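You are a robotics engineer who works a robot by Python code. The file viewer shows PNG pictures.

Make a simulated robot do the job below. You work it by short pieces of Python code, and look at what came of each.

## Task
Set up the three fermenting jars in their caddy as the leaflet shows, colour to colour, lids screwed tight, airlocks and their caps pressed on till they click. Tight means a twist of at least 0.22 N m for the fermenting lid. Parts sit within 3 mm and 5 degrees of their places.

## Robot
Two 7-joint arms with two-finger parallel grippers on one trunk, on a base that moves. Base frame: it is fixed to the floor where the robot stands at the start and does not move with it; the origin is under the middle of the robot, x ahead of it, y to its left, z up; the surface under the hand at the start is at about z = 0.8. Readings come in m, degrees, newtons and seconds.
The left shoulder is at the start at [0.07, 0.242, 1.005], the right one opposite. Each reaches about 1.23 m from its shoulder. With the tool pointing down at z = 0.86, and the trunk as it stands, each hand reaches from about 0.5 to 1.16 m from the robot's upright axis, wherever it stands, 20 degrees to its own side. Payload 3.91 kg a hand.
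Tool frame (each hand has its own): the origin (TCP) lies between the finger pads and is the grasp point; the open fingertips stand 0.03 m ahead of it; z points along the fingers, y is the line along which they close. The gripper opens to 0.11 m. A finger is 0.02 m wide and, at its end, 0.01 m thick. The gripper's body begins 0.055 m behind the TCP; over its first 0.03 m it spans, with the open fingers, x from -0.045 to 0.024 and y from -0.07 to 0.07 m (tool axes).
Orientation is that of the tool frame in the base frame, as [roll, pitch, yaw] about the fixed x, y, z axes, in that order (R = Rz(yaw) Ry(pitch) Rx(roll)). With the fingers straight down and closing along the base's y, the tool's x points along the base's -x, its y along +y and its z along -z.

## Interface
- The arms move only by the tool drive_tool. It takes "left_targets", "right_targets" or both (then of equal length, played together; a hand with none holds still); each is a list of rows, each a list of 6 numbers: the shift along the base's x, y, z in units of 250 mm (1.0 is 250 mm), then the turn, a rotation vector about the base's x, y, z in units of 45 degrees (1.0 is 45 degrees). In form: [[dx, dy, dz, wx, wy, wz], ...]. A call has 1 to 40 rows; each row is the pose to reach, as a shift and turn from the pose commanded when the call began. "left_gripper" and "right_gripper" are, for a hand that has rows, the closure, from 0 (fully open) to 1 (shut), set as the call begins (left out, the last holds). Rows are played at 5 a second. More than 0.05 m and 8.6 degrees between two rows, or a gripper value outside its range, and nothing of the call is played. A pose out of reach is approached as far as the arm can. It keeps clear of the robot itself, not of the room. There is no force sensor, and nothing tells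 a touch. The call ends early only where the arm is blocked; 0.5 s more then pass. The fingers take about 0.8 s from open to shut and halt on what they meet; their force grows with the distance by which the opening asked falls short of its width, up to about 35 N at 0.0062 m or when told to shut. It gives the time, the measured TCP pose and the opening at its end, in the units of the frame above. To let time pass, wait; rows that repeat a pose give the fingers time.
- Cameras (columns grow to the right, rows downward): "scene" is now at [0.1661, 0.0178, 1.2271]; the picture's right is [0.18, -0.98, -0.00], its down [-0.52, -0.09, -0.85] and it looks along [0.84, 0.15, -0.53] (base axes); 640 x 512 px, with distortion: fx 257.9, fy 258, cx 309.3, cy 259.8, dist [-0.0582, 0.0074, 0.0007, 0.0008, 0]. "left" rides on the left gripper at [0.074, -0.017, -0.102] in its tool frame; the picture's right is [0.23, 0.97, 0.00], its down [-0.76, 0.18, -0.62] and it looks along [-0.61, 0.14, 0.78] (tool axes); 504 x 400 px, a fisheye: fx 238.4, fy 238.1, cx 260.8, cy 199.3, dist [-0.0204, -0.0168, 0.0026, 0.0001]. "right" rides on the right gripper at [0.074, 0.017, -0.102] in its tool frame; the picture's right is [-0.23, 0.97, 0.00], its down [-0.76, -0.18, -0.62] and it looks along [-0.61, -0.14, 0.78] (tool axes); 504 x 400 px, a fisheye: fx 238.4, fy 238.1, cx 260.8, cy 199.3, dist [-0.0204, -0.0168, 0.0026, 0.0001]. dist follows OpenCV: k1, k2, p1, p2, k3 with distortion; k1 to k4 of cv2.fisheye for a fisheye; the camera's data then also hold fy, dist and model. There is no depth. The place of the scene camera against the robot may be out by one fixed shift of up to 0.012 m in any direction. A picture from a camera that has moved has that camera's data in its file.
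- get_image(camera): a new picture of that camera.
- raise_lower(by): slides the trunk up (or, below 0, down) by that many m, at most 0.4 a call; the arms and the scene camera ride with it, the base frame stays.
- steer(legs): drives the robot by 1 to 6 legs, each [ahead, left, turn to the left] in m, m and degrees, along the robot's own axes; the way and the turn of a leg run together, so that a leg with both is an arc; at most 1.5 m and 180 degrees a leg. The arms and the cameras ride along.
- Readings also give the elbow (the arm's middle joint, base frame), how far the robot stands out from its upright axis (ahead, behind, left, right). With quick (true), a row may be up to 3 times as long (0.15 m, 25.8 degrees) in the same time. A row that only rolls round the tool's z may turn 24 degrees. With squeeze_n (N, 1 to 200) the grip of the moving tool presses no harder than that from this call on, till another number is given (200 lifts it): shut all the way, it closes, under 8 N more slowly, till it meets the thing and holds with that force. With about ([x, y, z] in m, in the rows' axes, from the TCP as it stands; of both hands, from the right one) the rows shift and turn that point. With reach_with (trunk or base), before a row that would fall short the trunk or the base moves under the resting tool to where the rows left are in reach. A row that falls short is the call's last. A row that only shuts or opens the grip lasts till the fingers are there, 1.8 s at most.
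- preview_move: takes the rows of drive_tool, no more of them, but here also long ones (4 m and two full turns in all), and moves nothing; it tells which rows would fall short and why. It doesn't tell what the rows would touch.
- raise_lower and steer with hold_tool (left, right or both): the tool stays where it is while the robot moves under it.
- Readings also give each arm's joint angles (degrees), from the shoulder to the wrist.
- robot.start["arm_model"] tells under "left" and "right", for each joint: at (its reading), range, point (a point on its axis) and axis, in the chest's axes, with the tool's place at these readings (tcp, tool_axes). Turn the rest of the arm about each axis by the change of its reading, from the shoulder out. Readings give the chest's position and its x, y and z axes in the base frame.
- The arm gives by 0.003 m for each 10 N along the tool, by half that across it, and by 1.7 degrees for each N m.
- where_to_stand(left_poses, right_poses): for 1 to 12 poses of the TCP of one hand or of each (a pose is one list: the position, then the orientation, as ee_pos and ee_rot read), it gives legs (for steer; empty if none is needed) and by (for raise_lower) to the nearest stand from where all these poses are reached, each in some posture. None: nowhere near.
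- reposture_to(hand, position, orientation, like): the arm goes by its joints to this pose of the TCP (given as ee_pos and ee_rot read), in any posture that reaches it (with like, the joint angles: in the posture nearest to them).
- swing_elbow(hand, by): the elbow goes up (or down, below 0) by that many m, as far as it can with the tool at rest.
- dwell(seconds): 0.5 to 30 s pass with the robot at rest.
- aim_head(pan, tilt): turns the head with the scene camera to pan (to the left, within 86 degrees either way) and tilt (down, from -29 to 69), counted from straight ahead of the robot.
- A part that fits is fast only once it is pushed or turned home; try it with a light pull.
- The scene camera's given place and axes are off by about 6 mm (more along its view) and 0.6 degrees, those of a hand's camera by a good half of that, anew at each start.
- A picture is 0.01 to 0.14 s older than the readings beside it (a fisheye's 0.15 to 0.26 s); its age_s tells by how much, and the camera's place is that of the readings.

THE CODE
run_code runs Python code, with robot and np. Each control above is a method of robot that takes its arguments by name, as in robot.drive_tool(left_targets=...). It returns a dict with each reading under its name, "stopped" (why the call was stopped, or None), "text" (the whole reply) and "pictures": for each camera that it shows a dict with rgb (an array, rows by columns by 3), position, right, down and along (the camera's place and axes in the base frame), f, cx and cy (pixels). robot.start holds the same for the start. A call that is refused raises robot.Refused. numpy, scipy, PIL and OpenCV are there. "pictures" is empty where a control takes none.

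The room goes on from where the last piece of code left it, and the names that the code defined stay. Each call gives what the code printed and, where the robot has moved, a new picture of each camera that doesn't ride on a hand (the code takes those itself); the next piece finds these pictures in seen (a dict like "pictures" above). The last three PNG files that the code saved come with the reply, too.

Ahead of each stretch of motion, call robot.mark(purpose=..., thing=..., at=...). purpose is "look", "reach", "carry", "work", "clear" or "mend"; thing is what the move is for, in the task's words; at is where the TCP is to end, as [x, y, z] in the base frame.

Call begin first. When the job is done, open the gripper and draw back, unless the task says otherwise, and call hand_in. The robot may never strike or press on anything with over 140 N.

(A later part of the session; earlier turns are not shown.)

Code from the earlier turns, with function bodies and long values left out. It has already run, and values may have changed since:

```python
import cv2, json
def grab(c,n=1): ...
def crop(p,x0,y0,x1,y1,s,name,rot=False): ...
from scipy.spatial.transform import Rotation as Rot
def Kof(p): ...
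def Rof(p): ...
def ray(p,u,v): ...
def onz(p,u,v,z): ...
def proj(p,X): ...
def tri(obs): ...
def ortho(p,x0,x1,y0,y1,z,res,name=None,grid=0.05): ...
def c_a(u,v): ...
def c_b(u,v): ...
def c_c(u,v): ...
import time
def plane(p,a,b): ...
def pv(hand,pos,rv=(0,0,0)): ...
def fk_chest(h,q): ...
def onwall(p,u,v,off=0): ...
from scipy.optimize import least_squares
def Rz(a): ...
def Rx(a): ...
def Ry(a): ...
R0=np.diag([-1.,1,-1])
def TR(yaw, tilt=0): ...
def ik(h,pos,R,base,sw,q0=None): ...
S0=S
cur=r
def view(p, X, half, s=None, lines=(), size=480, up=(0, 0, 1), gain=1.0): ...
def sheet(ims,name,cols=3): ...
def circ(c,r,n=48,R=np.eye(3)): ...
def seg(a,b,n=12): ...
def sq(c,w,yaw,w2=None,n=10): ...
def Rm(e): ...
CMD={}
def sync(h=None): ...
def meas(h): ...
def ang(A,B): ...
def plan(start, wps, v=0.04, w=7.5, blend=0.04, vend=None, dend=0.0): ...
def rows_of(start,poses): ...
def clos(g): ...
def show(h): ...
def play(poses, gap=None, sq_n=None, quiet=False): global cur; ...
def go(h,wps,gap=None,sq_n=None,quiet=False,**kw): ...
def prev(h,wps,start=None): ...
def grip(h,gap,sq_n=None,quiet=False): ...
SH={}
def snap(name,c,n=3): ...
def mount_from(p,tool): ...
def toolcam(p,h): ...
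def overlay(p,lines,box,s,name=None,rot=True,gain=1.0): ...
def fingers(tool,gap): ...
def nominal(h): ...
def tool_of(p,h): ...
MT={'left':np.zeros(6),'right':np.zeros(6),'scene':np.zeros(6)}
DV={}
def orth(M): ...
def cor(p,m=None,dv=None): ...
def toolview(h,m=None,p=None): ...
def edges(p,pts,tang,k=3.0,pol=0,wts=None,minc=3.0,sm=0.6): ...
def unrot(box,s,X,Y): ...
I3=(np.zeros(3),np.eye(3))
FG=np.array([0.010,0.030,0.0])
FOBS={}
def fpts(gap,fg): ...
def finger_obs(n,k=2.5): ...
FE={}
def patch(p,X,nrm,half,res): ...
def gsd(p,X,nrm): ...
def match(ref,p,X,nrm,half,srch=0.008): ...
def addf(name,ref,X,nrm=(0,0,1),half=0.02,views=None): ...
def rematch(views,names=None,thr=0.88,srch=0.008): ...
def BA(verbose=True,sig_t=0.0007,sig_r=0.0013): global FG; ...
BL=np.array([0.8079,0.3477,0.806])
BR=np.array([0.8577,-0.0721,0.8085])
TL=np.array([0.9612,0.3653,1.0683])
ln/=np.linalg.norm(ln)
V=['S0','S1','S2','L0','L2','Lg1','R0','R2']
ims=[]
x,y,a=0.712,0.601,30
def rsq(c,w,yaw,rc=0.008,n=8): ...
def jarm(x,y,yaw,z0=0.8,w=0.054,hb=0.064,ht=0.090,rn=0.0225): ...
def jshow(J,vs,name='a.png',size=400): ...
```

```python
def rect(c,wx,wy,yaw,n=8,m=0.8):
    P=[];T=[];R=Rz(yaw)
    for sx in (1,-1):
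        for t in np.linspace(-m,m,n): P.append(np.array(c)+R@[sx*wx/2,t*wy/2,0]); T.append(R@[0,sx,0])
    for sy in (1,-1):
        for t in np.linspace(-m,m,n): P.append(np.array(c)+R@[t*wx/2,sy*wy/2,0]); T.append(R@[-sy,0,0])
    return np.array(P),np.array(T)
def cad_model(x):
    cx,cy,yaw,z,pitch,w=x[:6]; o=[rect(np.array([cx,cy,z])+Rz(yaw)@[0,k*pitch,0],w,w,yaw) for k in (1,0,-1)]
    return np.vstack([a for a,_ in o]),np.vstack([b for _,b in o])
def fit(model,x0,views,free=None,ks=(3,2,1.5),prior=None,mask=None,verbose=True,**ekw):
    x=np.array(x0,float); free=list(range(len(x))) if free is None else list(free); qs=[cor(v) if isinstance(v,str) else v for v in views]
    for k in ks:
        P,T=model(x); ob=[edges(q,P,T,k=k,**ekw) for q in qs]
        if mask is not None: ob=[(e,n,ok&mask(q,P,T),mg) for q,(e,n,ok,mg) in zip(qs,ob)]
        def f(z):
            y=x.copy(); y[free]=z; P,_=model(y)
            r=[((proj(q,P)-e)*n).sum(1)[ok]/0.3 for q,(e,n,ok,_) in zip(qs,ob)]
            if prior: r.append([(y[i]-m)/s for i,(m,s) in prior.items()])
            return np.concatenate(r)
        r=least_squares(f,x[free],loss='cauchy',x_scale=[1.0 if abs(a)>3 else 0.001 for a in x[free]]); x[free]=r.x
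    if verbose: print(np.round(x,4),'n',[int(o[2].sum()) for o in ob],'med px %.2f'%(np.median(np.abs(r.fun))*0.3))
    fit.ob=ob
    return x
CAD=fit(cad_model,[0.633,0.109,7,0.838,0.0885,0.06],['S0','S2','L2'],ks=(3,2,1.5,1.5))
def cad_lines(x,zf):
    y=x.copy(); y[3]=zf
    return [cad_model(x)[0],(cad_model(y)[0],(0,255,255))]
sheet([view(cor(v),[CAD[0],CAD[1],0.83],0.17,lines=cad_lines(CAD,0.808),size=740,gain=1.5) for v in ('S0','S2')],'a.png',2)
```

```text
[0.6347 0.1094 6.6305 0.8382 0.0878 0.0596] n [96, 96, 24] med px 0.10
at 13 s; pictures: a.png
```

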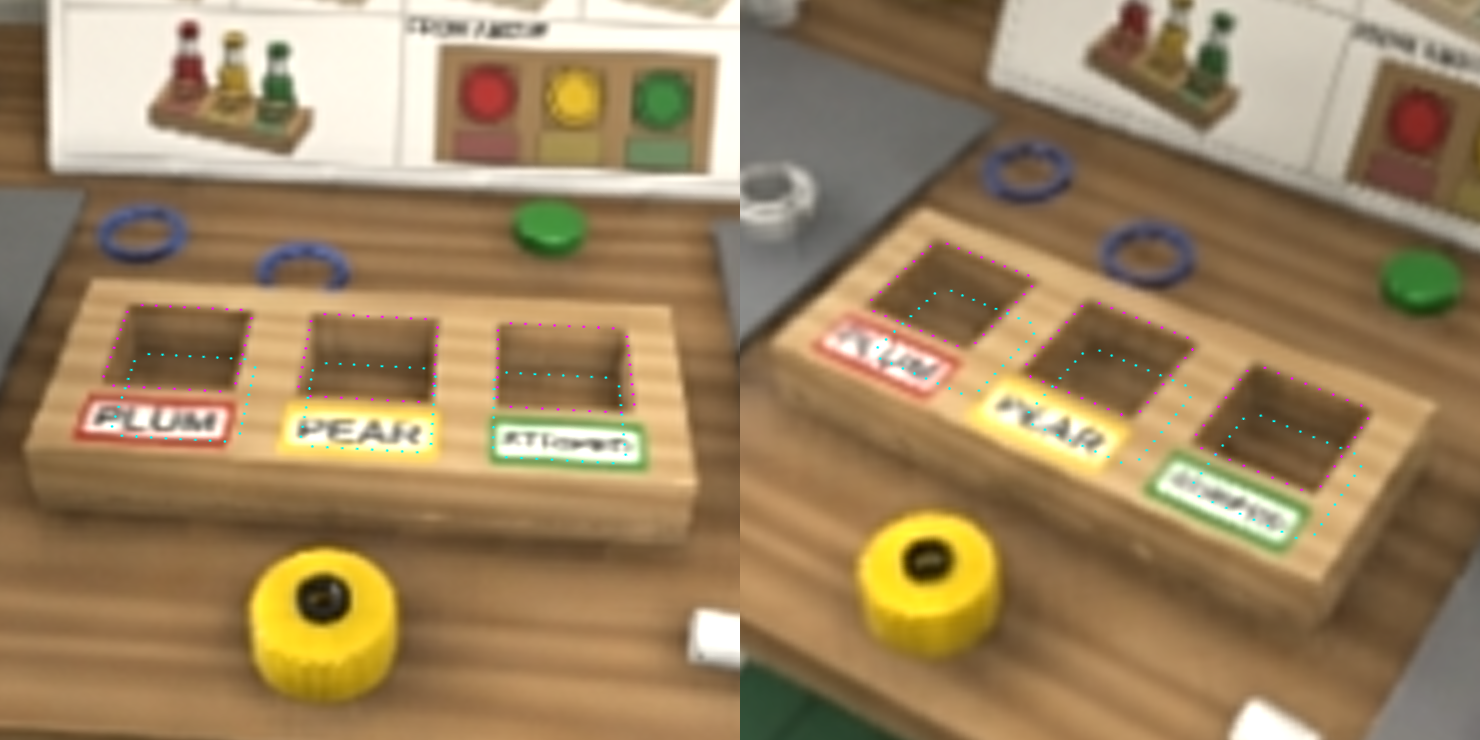

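```python
R=TR(34)
go('left',[([0.7235,0.5845,0.935],R),([0.7235,0.5845,0.867],R)],blend=0.025,v=0.03)
p=snap('Lg2','left'); print(tool_of(p,'left')[0])
overlay(cor('Lg2'),jarm(0.7235,0.5845,34,.803,w=.056,hb=.059,ht=.088),(110,60,420,290),4.2,'a.png',gain=1.3)
```

```text
left t 14.7 pos [0.7221 0.5846 0.8695] rot [179.9, 0.1, -146.0] gap 0.0849 err mm [-1.4  0.1  2.5] 0.14deg 
   q [87.4, 60.9, -95.3, 65.3, 91.9, -82.0, 23.2] elbow [0.2292 0.4544 1.1305] wall 0.191 stopped: None
[0.721  0.5851 0.8697]
at 15 s; pictures: scene, a.png
```

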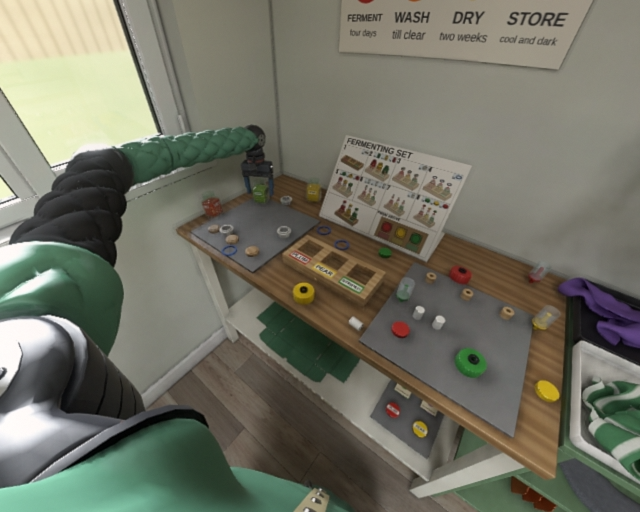

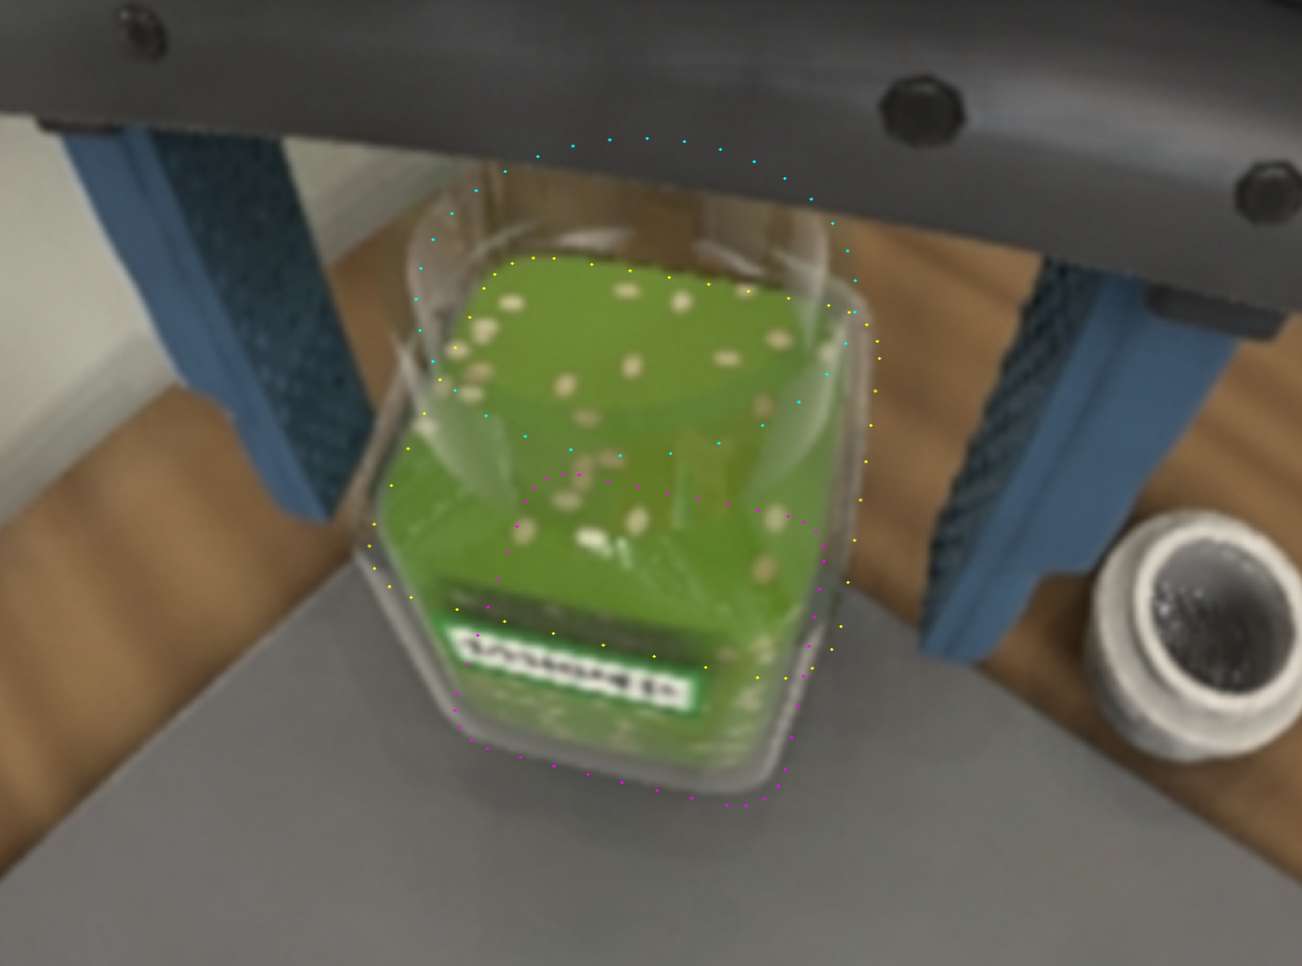

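```python
def nudge(h,d): CMD[h]=(CMD[h][0]+np.array(d)/1000,CMD[h][1])
nudge('left',[-1.8,0,2.4])
play({'left':[(CMD['left'][0]+Rz(34)@[0.003,0.001,0],CMD['left'][1])]*4},{'left':0.0},25)
p=snap('Lg3','left'); print(tool_of(p,'left')[0])
def tv(n): return toolview(SH[n]['cam'],p=SH[n])
def tolocal(lines,R=R0): return [((l[0]@R.T,l[1]) if isinstance(l,tuple) else l@R.T) for l in lines]
overlay(tv('Lg3'),tolocal(jarm(0,0,0,-0.0664,w=.056,hb=.059,ht=.088))+[(fingers(I3,cur['left_finger_gap']),(255,0,0))],(110,60,420,290),4.2,'a.png',gain=1.3)
```

```text
left t 15.8 pos [0.7239 0.5868 0.8691] rot [-179.9, -0.1, -146.0] gap 0.0581 err mm [ 0.3 -0.2 -0.3] 0.14deg 
   q [87.3, 60.4, -95.1, 64.3, 92.1, -82.3, 22.6] elbow [0.2371 0.4505 1.129 ] wall 0.196 stopped: None
[0.7244 0.5872 0.8681]
at 16 s; pictures: scene, a.png
```

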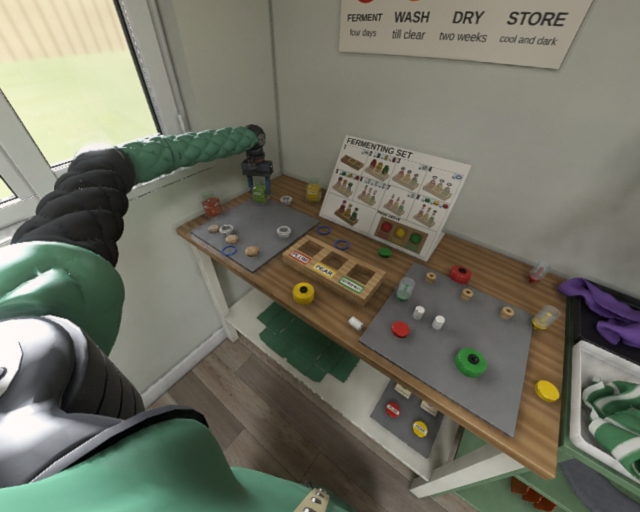

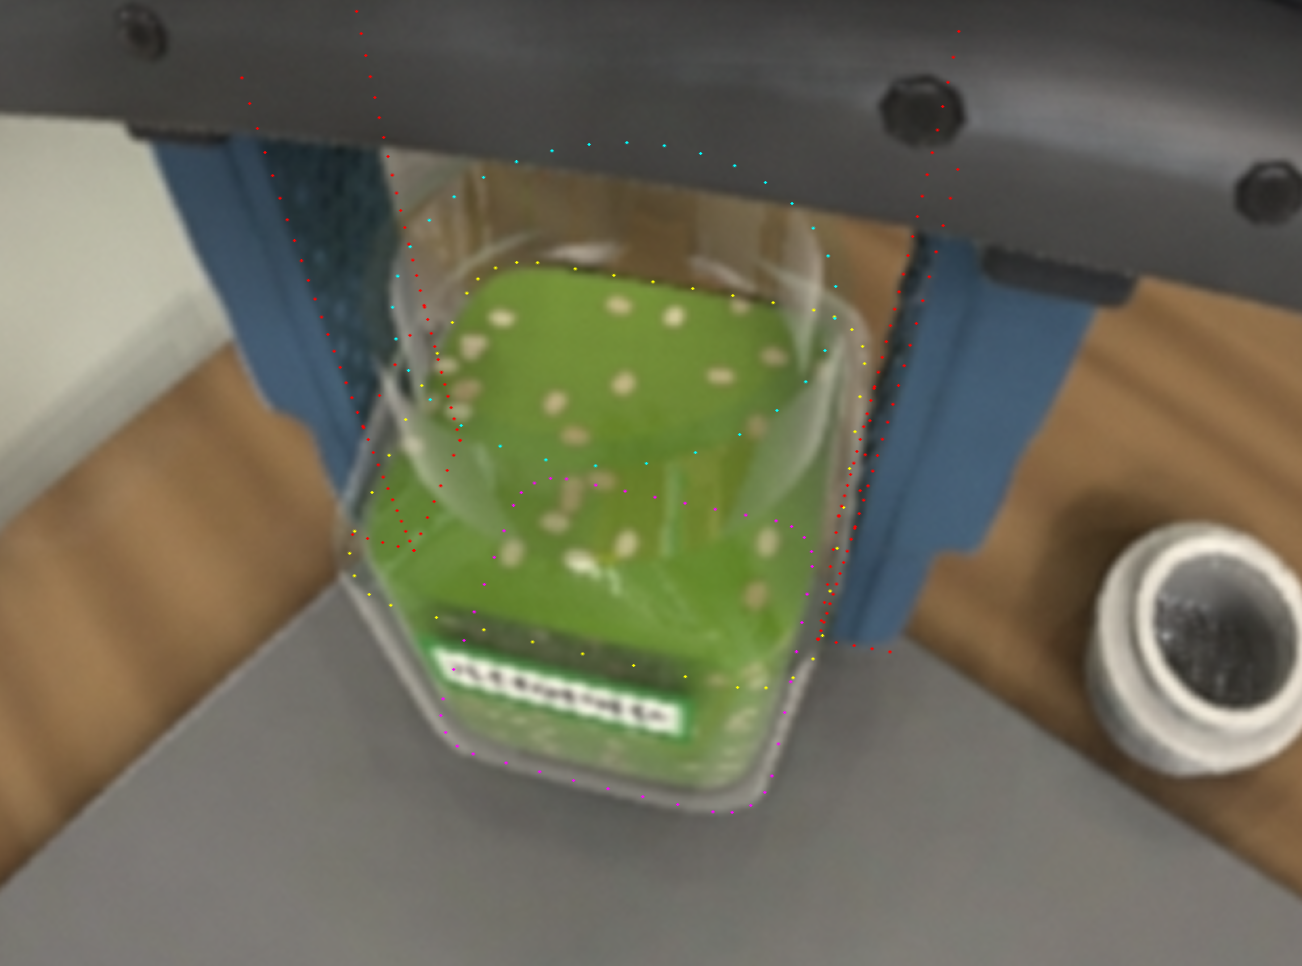

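```python
def top_model(x): return rsq([x[0],x[1],x[3]],x[4],x[2],x[5],n=10)
xt=fit(top_model,[0.7245,0.587,34,0.863,0.052,0.008],['Lg1','Lg2'],ks=(4,3,2,1.5),wts=[0.0,0.8,-0.6],pol=-1)
ob1=fit.ob
xt3=fit(top_model,xt,['Lg3'],free=[0,1,2],ks=(4,3,2,1.5),wts=[0.0,0.8,-0.6],pol=-1)
def intool(n,X):
    t,R=tool_of(SH[n],SH[n]['cam']); return R.T@(np.array(X)-t)
print(intool('Lg3',[xt3[0],xt3[1],xt3[3]]))
a=overlay(cor('Lg1'),[top_model(xt)[0],(ob1[0][0][ob1[0][2]],(0,255,255))],(210,55,310,155),7,gain=1.3)
b=overlay(cor('Lg2'),[top_model(xt)[0],(ob1[1][0][ob1[1][2]],(0,255,255))],(190,95,365,270),4,gain=1.3)
sheet([a,b],'a.png',2)
```

```text
numpy/_core/fromnumeric.py:3860: RuntimeWarning: Mean of empty slice.
  return _methods._mean(a, axis=axis, dtype=dtype,
numpy/_core/_methods.py:144: RuntimeWarning: invalid value encountered in scalar divide
  ret = ret.dtype.type(ret / rcount)
[ 0.5156  0.686  60.4334  1.0649  0.0383  0.104 ] n [0, 0] med px nan
[ 0.5156  0.686  60.4334  1.0649  0.0383  0.104 ] n [0] med px nan
[ 0.1187  0.1981 -0.1968]
at 16 s; pictures: a.png
```

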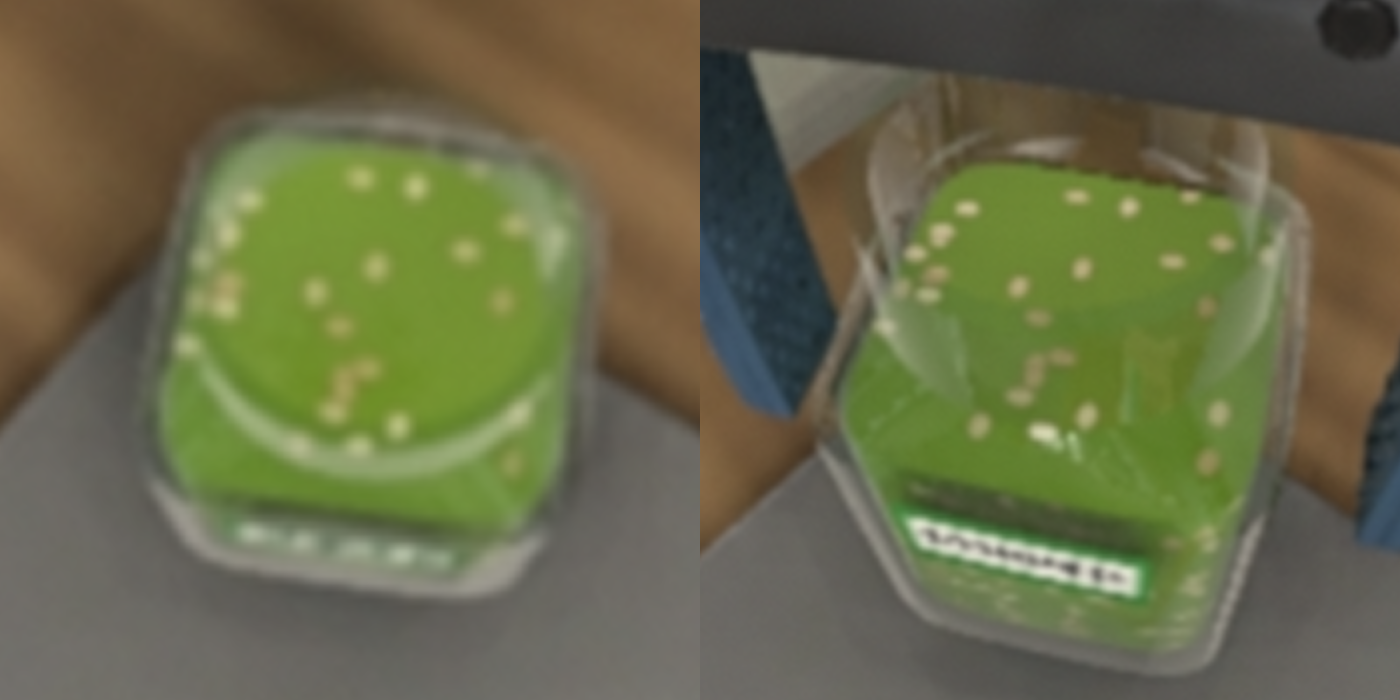

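```python
GW=[-0.3,0.9,-0.6]
xt=fit(top_model,[0.7245,0.587,34,0.863,0.053,0.008],['Lg1','Lg2'],ks=(3,3,2,1.5),wts=GW,pol=1,minc=2)
ob1=fit.ob
xt3=fit(top_model,xt,['Lg3'],free=[0,1,2],ks=(4,3,2,1.5),wts=GW,pol=1,minc=2)
print(intool('Lg3',[xt3[0],xt3[1],xt3[3]]))
a=overlay(cor('Lg1'),[top_model(xt)[0],(ob1[0][0][ob1[0][2]],(0,255,255))],(210,55,310,155),7,gain=1.3)
b=overlay(cor('Lg2'),[top_model(xt)[0],(ob1[1][0][ob1[1][2]],(0,255,255))],(190,95,365,270),4,gain=1.3)
sheet([a,b],'a.png',2)
```

```text
[ 0.7223  0.5856 34.4741  0.866   0.0511  0.0102] n [48, 48] med px 0.21
[ 0.7222  0.5858 34.5401  0.866   0.0511  0.0102] n [47] med px 0.64
[0.0026 0.0001 0.0021]
at 16 s; pictures: a.png
```

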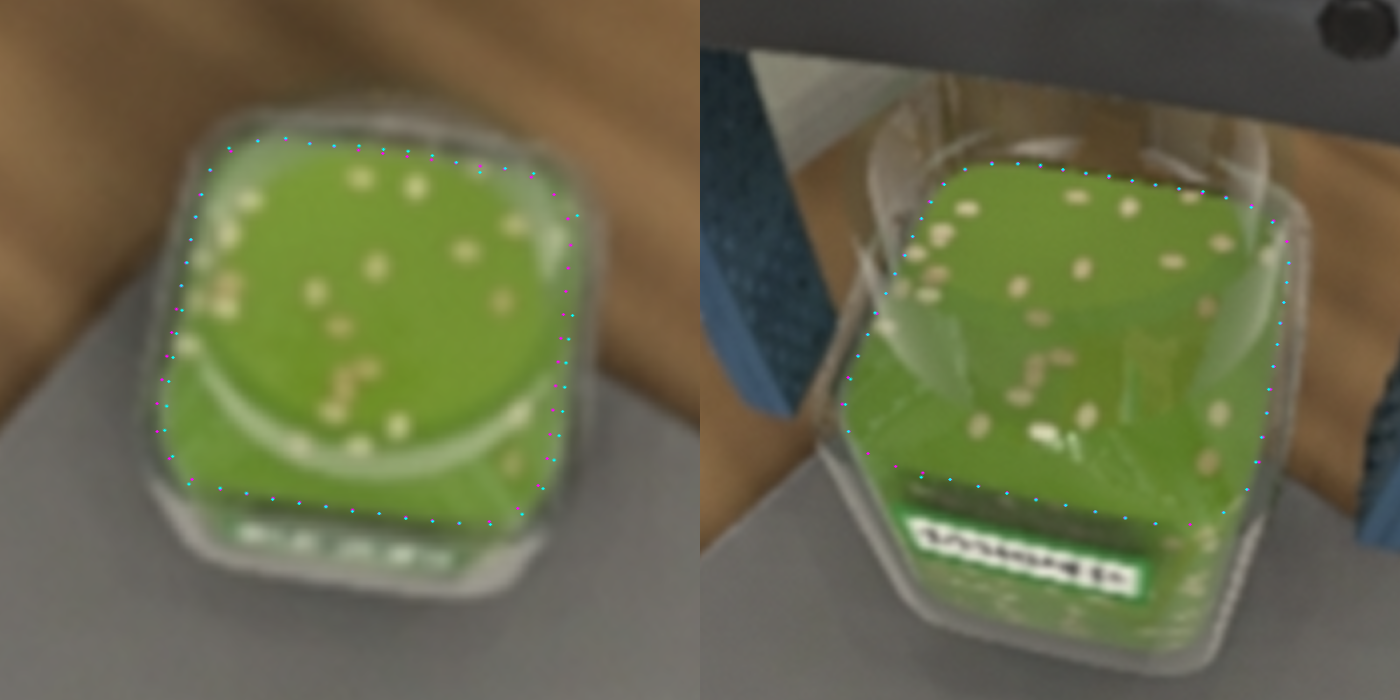

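```python
def lv(n):
    # camera in a frame at the TCP with x ahead, y left, z up (tool pointing down)
    q=tv(n); q['position']=R0@q['position']
    for k in ('right','down','along'): q[k]=R0@q[k]
    return q
for w_ in (0.0505,0.0511,0.052):
    for n in ('Lg2','Lg3'): fit(top_model,[-0.002,0,0,-0.003,w_,0.0102],[lv(n)],free=[0,1,2,3],ks=(4,3,2,1.5),wts=GW,pol=1,minc=2)
def pocket(k,z=None): 
    P=np.array([CAD[0],CAD[1],CAD[3]])+Rz(CAD[2])@[0,{'r':1,'y':0,'g':-1}[k]*CAD[4],0]
    if z is not None: P[2]=z
    return P
print(pocket('g'))
R=TR(CAD[2]); c=CMD['left'][0]
tg=pocket('g',0.935)+Rz(CAD[2])@[0.002,0,0]
robot.mark(purpose='carry',thing='green jar',at=list(pocket('g',0.877)))
go('left',[(c+[0,0,0.03],CMD['left'][1]),(c+[-0.01,-0.06,0.10],TR(30)),(tg+[0,0.07,0.035],R),(tg,R)],blend=[0.02,0.05,0.05])
p=snap('Lg4','left'); s=snap('S3','scene'); print(tool_of(p,'left')[0])
overlay(cor('Lg4'),cad_lines(CAD,0.811),(60,0,504,300),3.2,'a.png',gain=1.2)
```

```text
[ 0.0005 -0.0005  0.3504 -0.0026  0.0505  0.0102] n [48] med px 0.20
[-0.0029 -0.0002  0.2677 -0.002   0.0505  0.0102] n [49] med px 0.21
[ 0.0014 -0.0003  0.3555 -0.0038  0.0511  0.0102] n [48] med px 0.20
[-0.0021  0.      0.2741 -0.0032  0.0511  0.0102] n [49] med px 0.21
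[ 0.0026  0.0001  0.2527 -0.0056  0.052   0.0102] n [48] med px 0.20
[-0.0009  0.0004  0.27   -0.005   0.052   0.0102] n [49] med px 0.20
[0.6449 0.0222 0.8382]
left t 20.9 pos [0.6479 0.023  0.9362] rot [180.0, 0.1, -173.4] gap 0.0581 err mm [1.  0.6 1.2] 0.10deg 
   q [92.9, 50.2, -94.8, 121.2, 89.6, -86.7, 62.3] elbow [0.3259 0.4133 1.1602] wall 0.244 stopped: None
[0.6463 0.0218 0.9353]
at 21 s; pictures: scene, a.png
```

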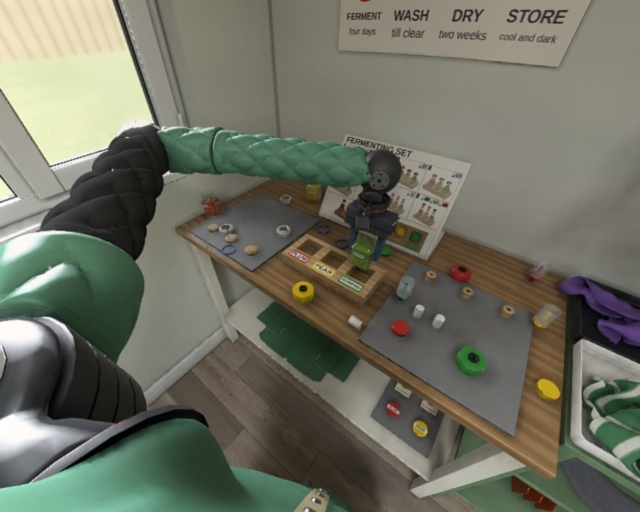

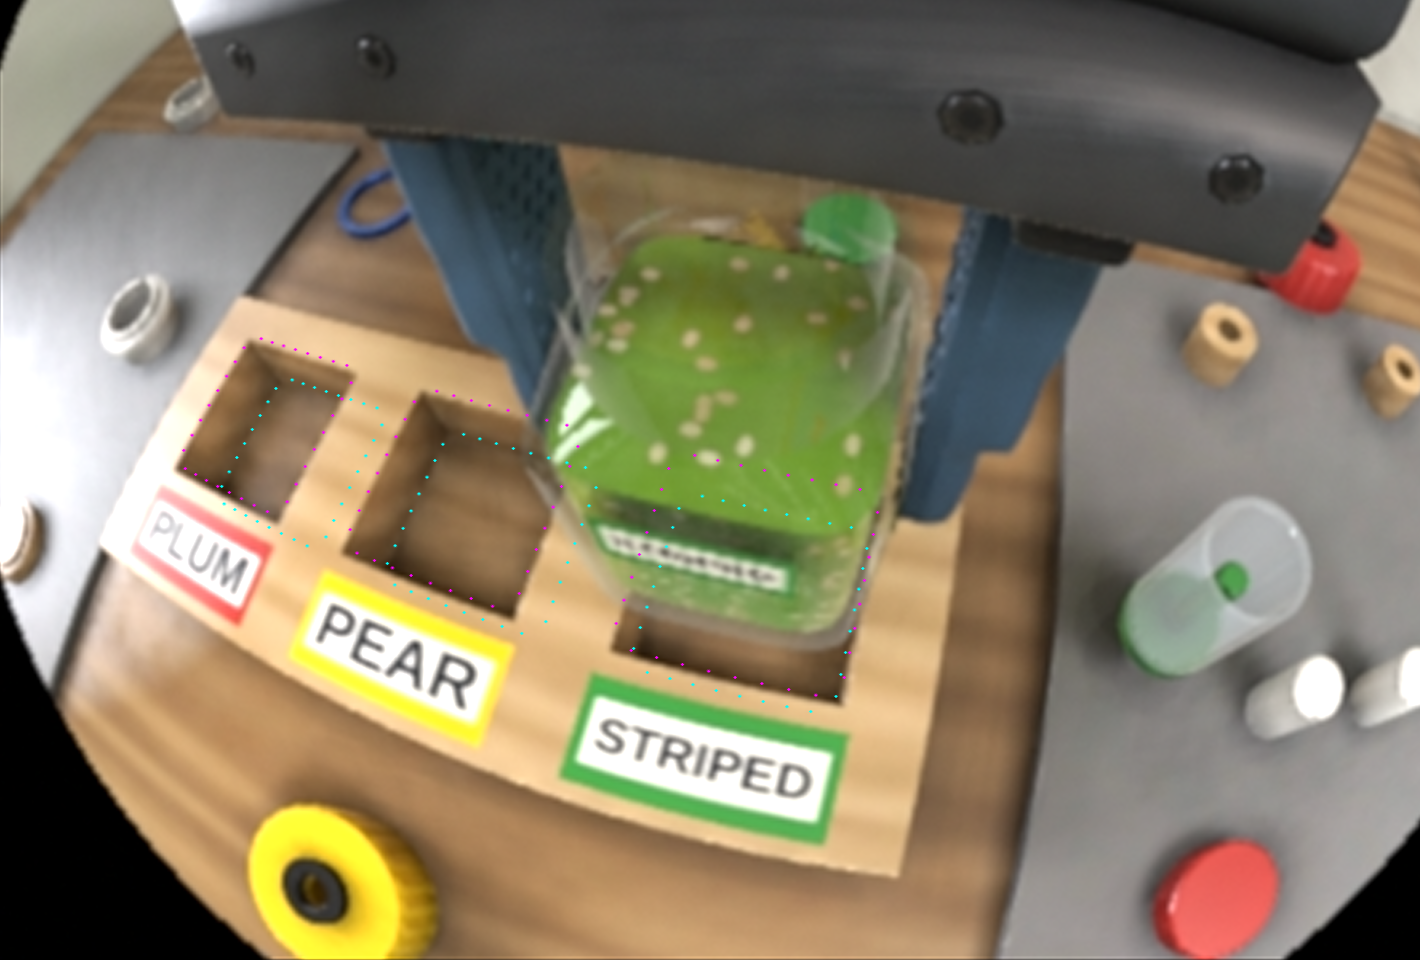

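```python
SH['Lg4']['gap']=0.0581
for k in ('lab1','lab2','lab3'):
    X=FE[k]['X']
    for j,dy in enumerate((-0.018,0.018)): addf(k+str(j),'Lg4',X+Rz(6.6)@[0,dy,0],half=0.019)
for j,(dx,dy) in enumerate([(-.03,.118),(.03,.118),(.03,.058),(-.03,.058),(-.03,.03)]): addf('pk%d'%j,'Lg4',np.array([CAD[0],CAD[1],CAD[3]])+Rz(6.6)@[dx,dy,0],half=0.012,views=['S0','S2','L2'])
V+=['Lg4','S3']
for k in ('lab1','lab2','lab3','yl','b1','b2','rcap'): pass
rematch(V,thr=0.8,srch=0.005,names=[k for k in FE if k[:3] in('lab','yl','b1','b2') or k[:2]=='pk'])
BA()
for k,f in FE.items():
    if 'Lg4' in f['obs']: print(k,f['X'],list(f['obs']))
def cmask(q,P,T):
    if q is None or q['cam']!='left' or q['position'][2]>1.1: return np.ones(len(P),bool)
    uv=proj(q,P); return (uv[:,0]>345)|(uv[:,1]<95)
CAD=fit(cad_model,CAD,['S0','S2','L2','Lg4'],ks=(2,1.5,1.5),mask=cmask)
C4=fit(cad_model,CAD,['Lg4'],free=[0,1,2,4,5],ks=(2,1.5,1.5),mask=cmask)
j=fit(top_model,[-0.002,0,0,-0.003,0.0513,0.0102],[lv('Lg4')],free=[0,1,2,3],ks=(4,3,2,1.5),wts=GW,pol=1,minc=2)
q=cor('Lg4'); m=toolview('left'); Rt=Rof(q).T@Rof(m); print('tool',q['position']-Rt@m['position'],CMD['left'][0],pocket('g'))
```

```text
L0 19 rms 0.06 dv [-0.3 -0.3 -0.2] [-0.03  0.03  0.02]
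L2 25 rms 0.07 dv [0.4 0.  0.2] [ 0.02 -0.03 -0.02]
Lg4 14 rms 0.05 dv [ 0.7  0.5 -0.2] [ 0.04 -0.   -0.04]
R0 6 rms 0.07 dv [0.1 0.5 0.1] [ 0.03 -0.01  0.01]
R2 9 rms 0.07 dv [-0.3  0.  -0. ] [0.   0.01 0.02]
S0 46 rms 0.09 dv [ 0.8 -1.1  0.2] [-0.02 -0.02  0.01]
S1 9 rms 0.09 dv [-0.2 -2.   0.7] [-0.03 -0.02 -0.02]
S2 46 rms 0.09 dv [-1.9 -0.  -0.3] [-0.01  0.02 -0.01]
S3 8 rms 0.05 dv [-1.4  0.  -0.3] [-0.01  0.04  0.01]
 fingers L0 38 rms 0.31
 fingers L2 41 rms 0.33
 fingers Lg1 43 rms 0.23
 fingers R0 43 rms 0.43
 fingers R2 44 rms 0.26
left [-5.1 -1.  10.2] [-0.01 -0.16 -0.17] sd [0.3 0.5 0.8] [0.11 0.1  0.06]
right [-2.4 -0.7  0.3] [ 0.21  0.39 -0.07] sd [0.3 0.6 0.8] [0.15 0.12 0.07]
scene [1.6 1.9 7.9] [-0.15  0.31 -0.04] sd [1.2 1.6 1.2] [0.1  0.09 0.07]
FG [0.0097 0.03   0.0003]
lab2 [0.5811 0.1018 0.8388] ['S0', 'S2', 'Lg4', 'S3']
lab3 [0.592  0.0141 0.8387] ['S0', 'S2', 'Lg4', 'S3']
b1 [ 0.7897 -0.1192  0.8261] ['S0', 'S1', 'S2', 'L0', 'L2', 'R0', 'R2', 'Lg4', 'S3']
b2 [ 0.7997 -0.2188  0.8258] ['S0', 'S1', 'S2', 'L2', 'R0', 'R2', 'Lg4', 'S3']
yl [0.5009 0.0998 0.8255] ['S0', 'S2', 'Lg4', 'S3']
lab10 [0.5733 0.1718 0.8385] ['Lg4']
lab11 [0.5692 0.2075 0.8385] ['Lg4']
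lab20 [0.5853 0.0853 0.8388] ['Lg4', 'S0', 'S2', 'S3']
lab21 [0.5812 0.1208 0.839 ] ['Lg4', 'S0', 'S2']
lab30 [ 0.5963 -0.0021  0.8386] ['Lg4', 'S0', 'S2']
lab31 [0.5922 0.0334 0.8388] ['Lg4', 'S0', 'S2', 'S3']
pk0 [0.5922 0.2209 0.8404] ['Lg4', 'S0', 'S2']
pk1 [0.6517 0.23   0.8384] ['Lg4', 'S0', 'S2', 'L2']
pk2 [0.6586 0.1704 0.8382] ['Lg4', 'S0', 'S2', 'L2']
pk3 [0.599  0.1628 0.8397] ['Lg4', 'S0', 'S2']
pk4 [0.6022 0.1354 0.8393] ['Lg4', 'S0', 'S2']
[0.6337 0.1087 6.7689 0.8384 0.0878 0.0598] n [96, 96, 24, 62] med px 0.10
[0.6336 0.109  6.8103 0.8384 0.0875 0.0598] n [62] med px 0.10
[-0.0016  0.0003 -0.0065 -0.0039  0.0513  0.0102] n [43] med px 0.13
tool [0.6471 0.0223 0.9352] [0.6469 0.0224 0.935 ] [0.644  0.0216 0.8384]
at 21 s; pictures: none, as the robot has not moved
```

```python
R=TR(6.8); P=pocket('g')+Rz(6.8)@[0.0016,-0.0003,0]; P[:2]-=[0.0002,-0.0001]
go('left',[([P[0],P[1],0.915],R),([P[0],P[1],0.898],R)],blend=0.008,v=0.012,vend=0.004,dend=0.012)
p=snap('Lg5','left'); print(tool_of(p,'left')[0])
j=fit(top_model,j,[lv('Lg5')],free=[0,1,2,3],ks=(4,3,2,1.5),wts=GW,pol=1,minc=2)
overlay(cor('Lg5'),cad_lines(CAD,0.811),(60,0,504,300),3.2,'a.png',gain=1.2)
```

```text
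left t 22.5 pos [0.646  0.0206 0.8966] rot [179.8, -0.1, -173.0] gap 0.0581 err mm [ 0.5 -1.  -1.4] 0.30deg 
   q [90.0, 49.9, -95.9, 120.9, 86.4, -84.8, 63.1] elbow [0.3288 0.408  1.1411] wall 0.249 stopped: None
[0.6465 0.02   0.8973]
[-0.0017  0.0002 -0.1348 -0.0038  0.0513  0.0102] n [45] med px 0.18
at 22 s; pictures: scene, a.png
```

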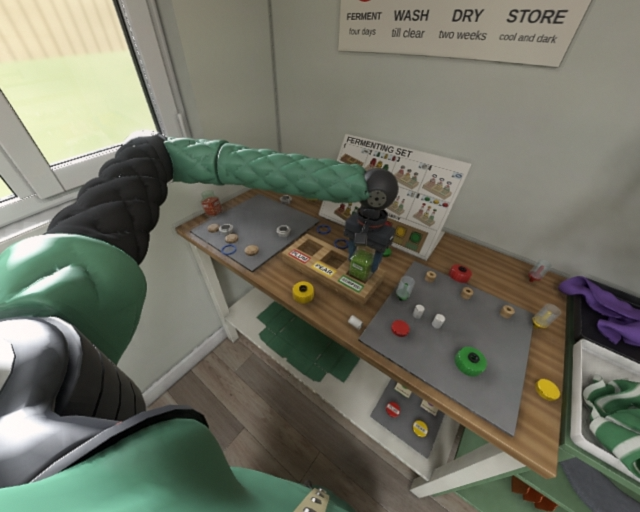

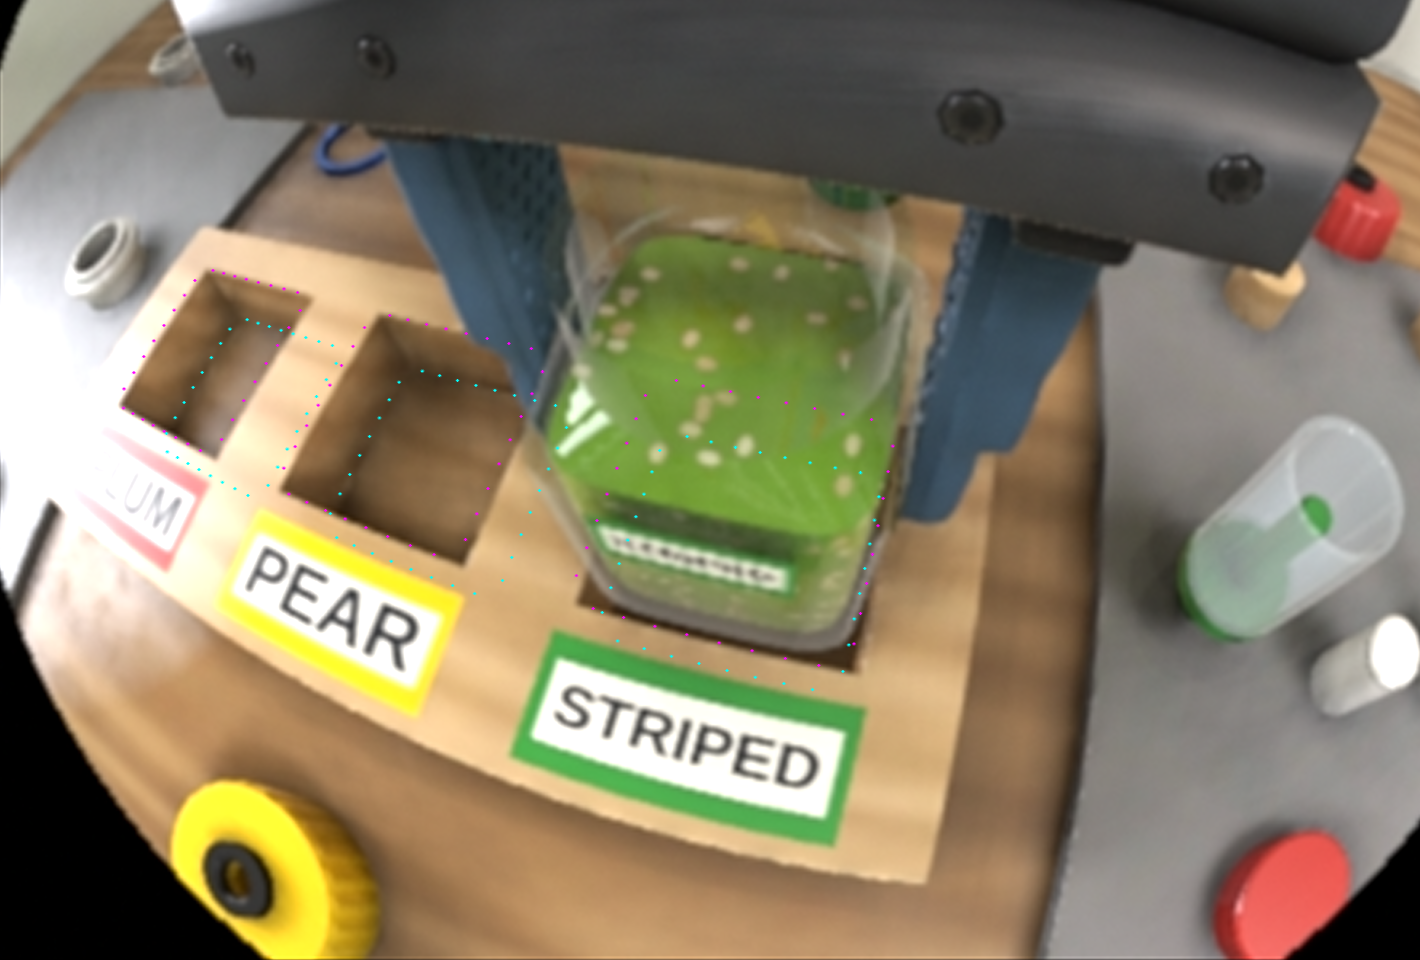

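```python
go('left',[([P[0],P[1],0.878],R)],v=0.012,vend=0.003,dend=0.004)
p=snap('Lg6','left'); print(tool_of(p,'left')[0])
j=fit(top_model,j,[lv('Lg6')],free=[0,1,2,3],ks=(4,3,2,1.5),wts=GW,pol=1,minc=2)
def floor_model(x):
    P_,T_=[],[]
    for k in 'ry':
        a,b=rect(pocket(k,x[0]),CAD[5],CAD[5],CAD[2],n=8); m=np.r_[np.arange(2,8),np.arange(16+4,24)]; P_.append(a[m]);T_.append(b[m])
    return np.vstack(P_),np.vstack(T_)
overlay(cor('Lg6'),cad_lines(CAD,0.812),(260,0,504,300),4.2,'a.png',gain=1.5)
```

```text
left t 23.8 pos [0.6468 0.0219 0.877 ] rot [179.9, 0.0, -173.0] gap 0.0581 err mm [ 1.3  0.3 -1. ] 0.22deg 
   q [88.8, 49.8, -97.1, 120.6, 84.7, -83.3, 63.0] elbow [0.327  0.4097 1.1348] wall 0.247 stopped: None
[0.645  0.0217 0.8773]
[-0.0017  0.0002 -0.0602 -0.0038  0.0513  0.0102] n [46] med px 0.19
at 24 s; pictures: scene, a.png
```

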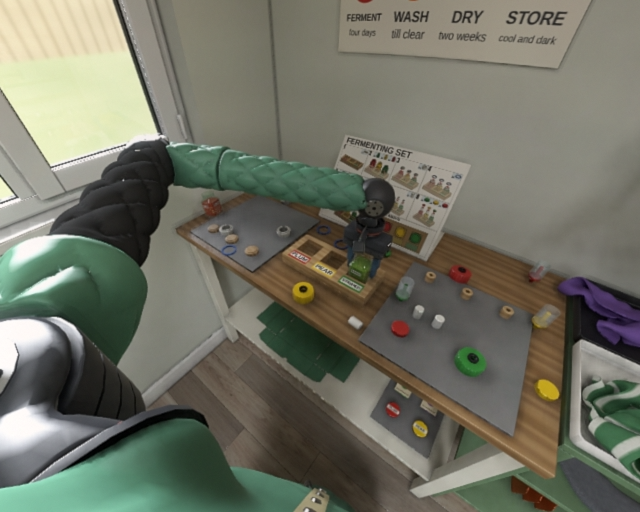

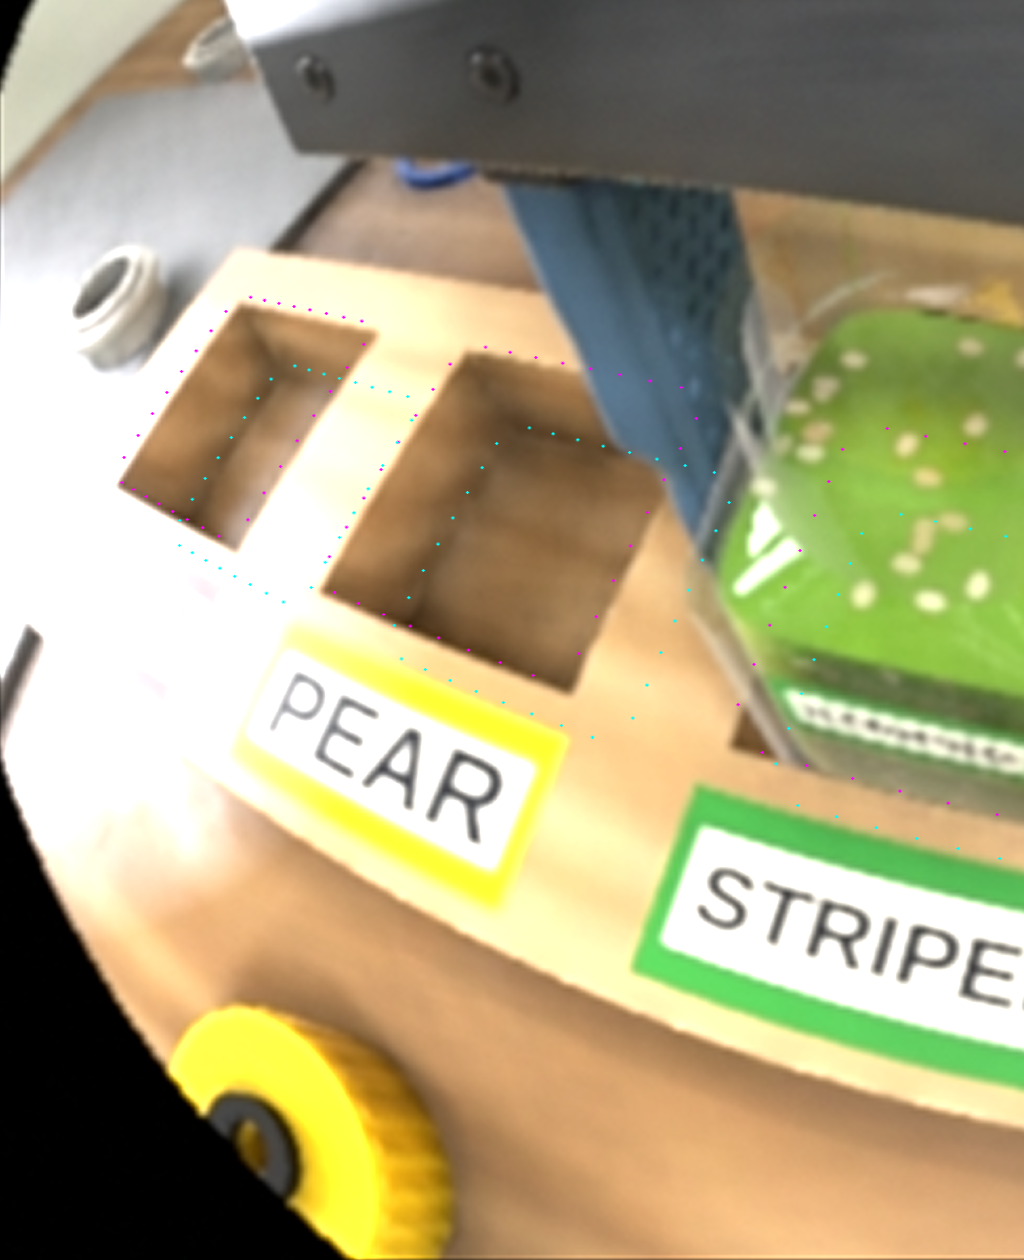

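```python
def snap(name,c,n=3,wc=2.0):
    robot.get_image(camera=c); time.sleep(0.3)
    rs=[robot.get_image(camera=c) for _ in range(n)]
    p=dict(rs[-1]['pictures'][c]); p['rgb']=np.mean([r['pictures'][c]['rgb'].astype(np.float32) for r in rs],0); p['cam']=c
    if c!='scene':
        p['gap']=cur[c+'_finger_gap']; a=tool_of(p,c); b=meas(c); cm=CMD[c]; p['raw']=a; p['cmd']=cm
        rv=lambda R: Rot.from_matrix(R@cm[1].T).as_rotvec()
        pos=(a[0]+b[0]+wc*cm[0])/(2+wc); R=Rot.from_rotvec((rv(a[1])+rv(b[1]))/(2+wc/2)).as_matrix()@cm[1]
        t,M=nominal(c); p['position']=pos+R@t; p['right'],p['down'],p['along']=M@R.T; p['tool']=(pos,R)
        print(name,'read-cmd mm',np.round((a[0]-cm[0])*1000,1),np.round((b[0]-cm[0])*1000,1),'rot',np.round(np.degrees(rv(a[1])+rv(b[1]))/2,2))
    SH[name]=p; return p
go('left',[([P[0],P[1],0.8755],R)],quiet=True)
robot.mark(purpose='clear',thing='green jar',at=[P[0],P[1],0.96])
grip('left',0.082)
robot.mark(purpose='reach',thing='yellow jar',at=[0.892,0.4465,0.864])
Y=np.array([0.892,0.4465,0.955])
wp=[([P[0],P[1],0.975],R),([0.76,0.43,0.985],TR(28)),(Y,TR(30))]
prev('left',wp+[(Y-[0,0,0.09],TR(30))])
go('left',wp,blend=[0.035,0.08])
p=snap('Ly1','left')
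overlay(cor('Ly1'),jarm(0.892,0.4465,30,.80,w=.058,hb=.063,ht=.088),(60,0,460,300),3.2,'a.png',gain=1.2)
```

```text
left t 25.1 pos [0.6471 0.0224 0.8756] rot [179.9, 0.0, -173.0] gap 0.0822 err mm [1.6 0.8 0.1] 0.22deg 
   q [88.6, 49.9, -97.2, 120.6, 84.5, -83.2, 62.9] elbow [0.3286 0.4119 1.134 ] wall 0.245 stopped: None
every row is in reach
left t 29.8 pos [0.8924 0.4465 0.9534] rot [-180.0, 0.0, -149.9] gap 0.0822 err mm [ 0.4  0.  -1.6] 0.10deg 
   q [92.4, 42.6, -93.6, 53.7, 92.6, -88.7, 26.1] elbow [0.3886 0.3722 1.1584] wall 0.292 stopped: None
Ly1 read-cmd mm [ 1.9  1.  -0.5] [ 0.4  0.  -1.6] rot [-0.07 -0.    0.09]
at 30 s; pictures: scene, a.png
```

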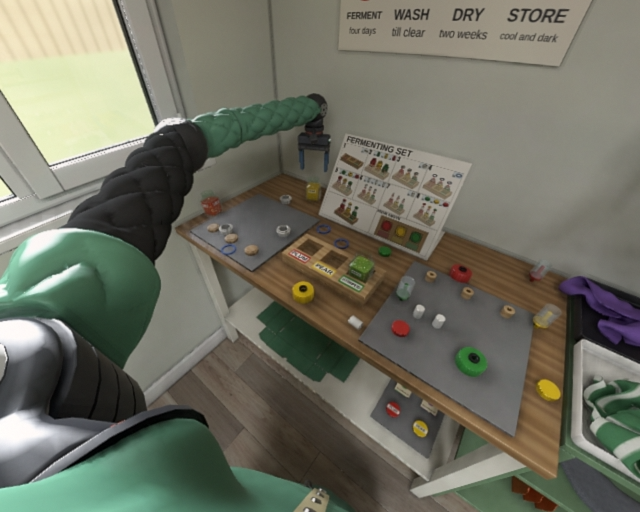

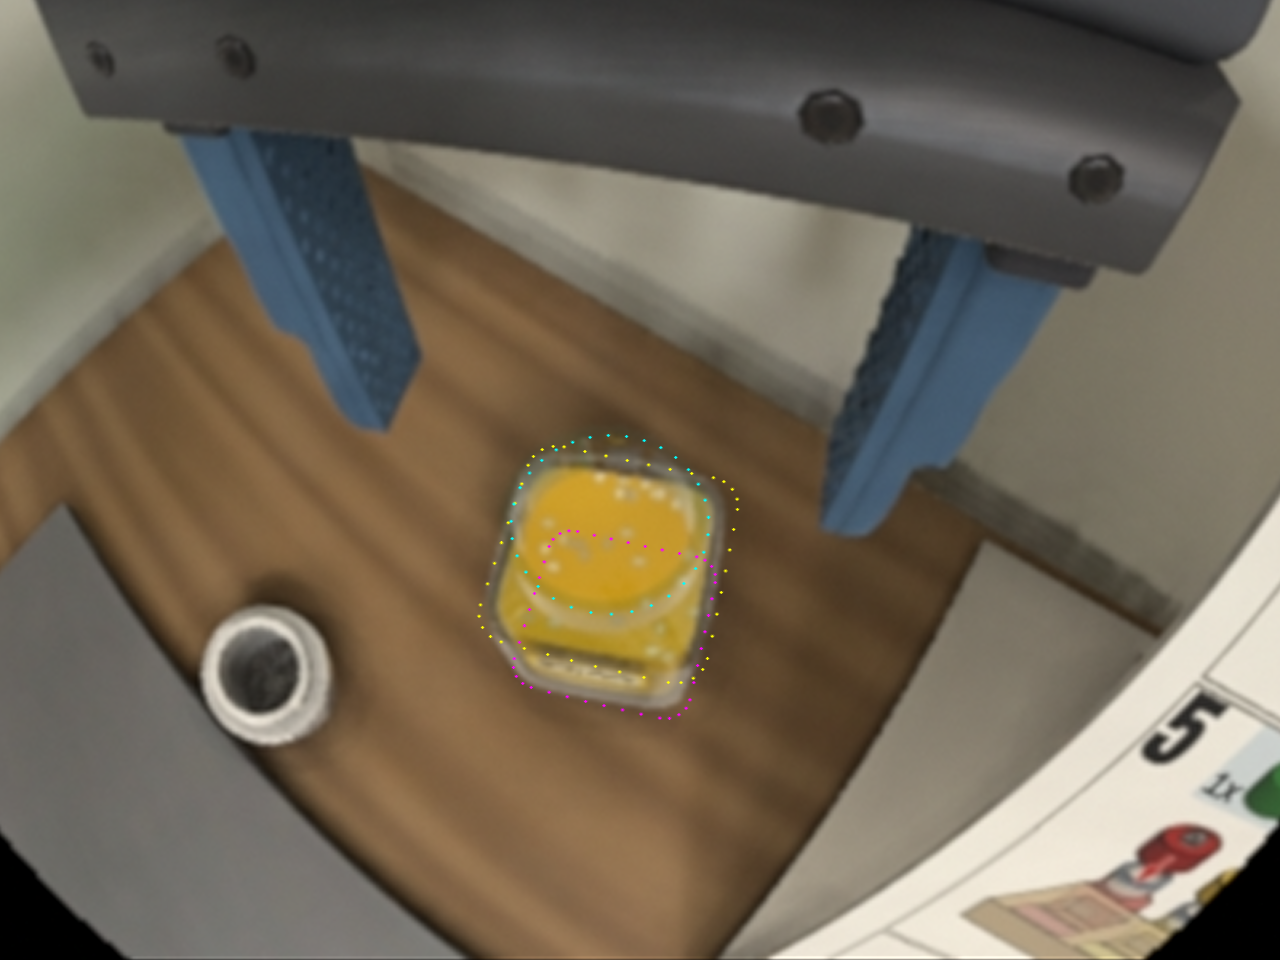

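```python
YW=[0.5,0.6,-0.9]
xy=fit(top_model,[0.892,0.447,30,0.863,0.0513,0.0102],['Ly1'],free=[0,1,2,3],ks=(3,2,1.5),wts=YW,pol=1,minc=2,prior={3:(0.862,0.001)})
assert np.hypot(xy[0]-.892,xy[1]-.4465)<0.005 and abs(xy[2]-30)<4
R=TR(xy[2])
go('left',[([xy[0],xy[1],0.925],R),([xy[0],xy[1],0.866],R)],blend=0.015,v=0.03,quiet=True)
grip('left',0.0)
p=snap('Ly2','left')
j=fit(top_model,[0,0,0,-0.0035,0.0513,0.0102],[lv('Ly2')],free=[0,1,2,3],ks=(4,3,2,1.5),wts=YW,pol=1,minc=2)
overlay(lv('Ly2'),[top_model(j)[0]],(110,60,420,290),4,'a.png',gain=1.2)
```

```text
[ 0.8924  0.4486 32.4136  0.8572  0.0513  0.0102] n [51] med px 0.18
left t 34.4 pos [0.8931 0.4467 0.8638] rot [180.0, 0.0, -147.6] gap 0.0579 err mm [ 0.7 -1.9 -2.2] 0.01deg 
   q [86.6, 42.0, -93.3, 52.8, 91.2, -83.3, 28.0] elbow [0.3904 0.3677 1.1201] wall 0.296 stopped: None
Ly2 read-cmd mm [ 1.6 -1.  -1.6] [ 0.7 -1.9 -2.2] rot [ 0.06 -0.03 -0.03]
[ 0.0007  0.0001 -0.3781 -0.0081  0.0513  0.0102] n [48] med px 0.20
at 34 s; pictures: scene, a.png
```

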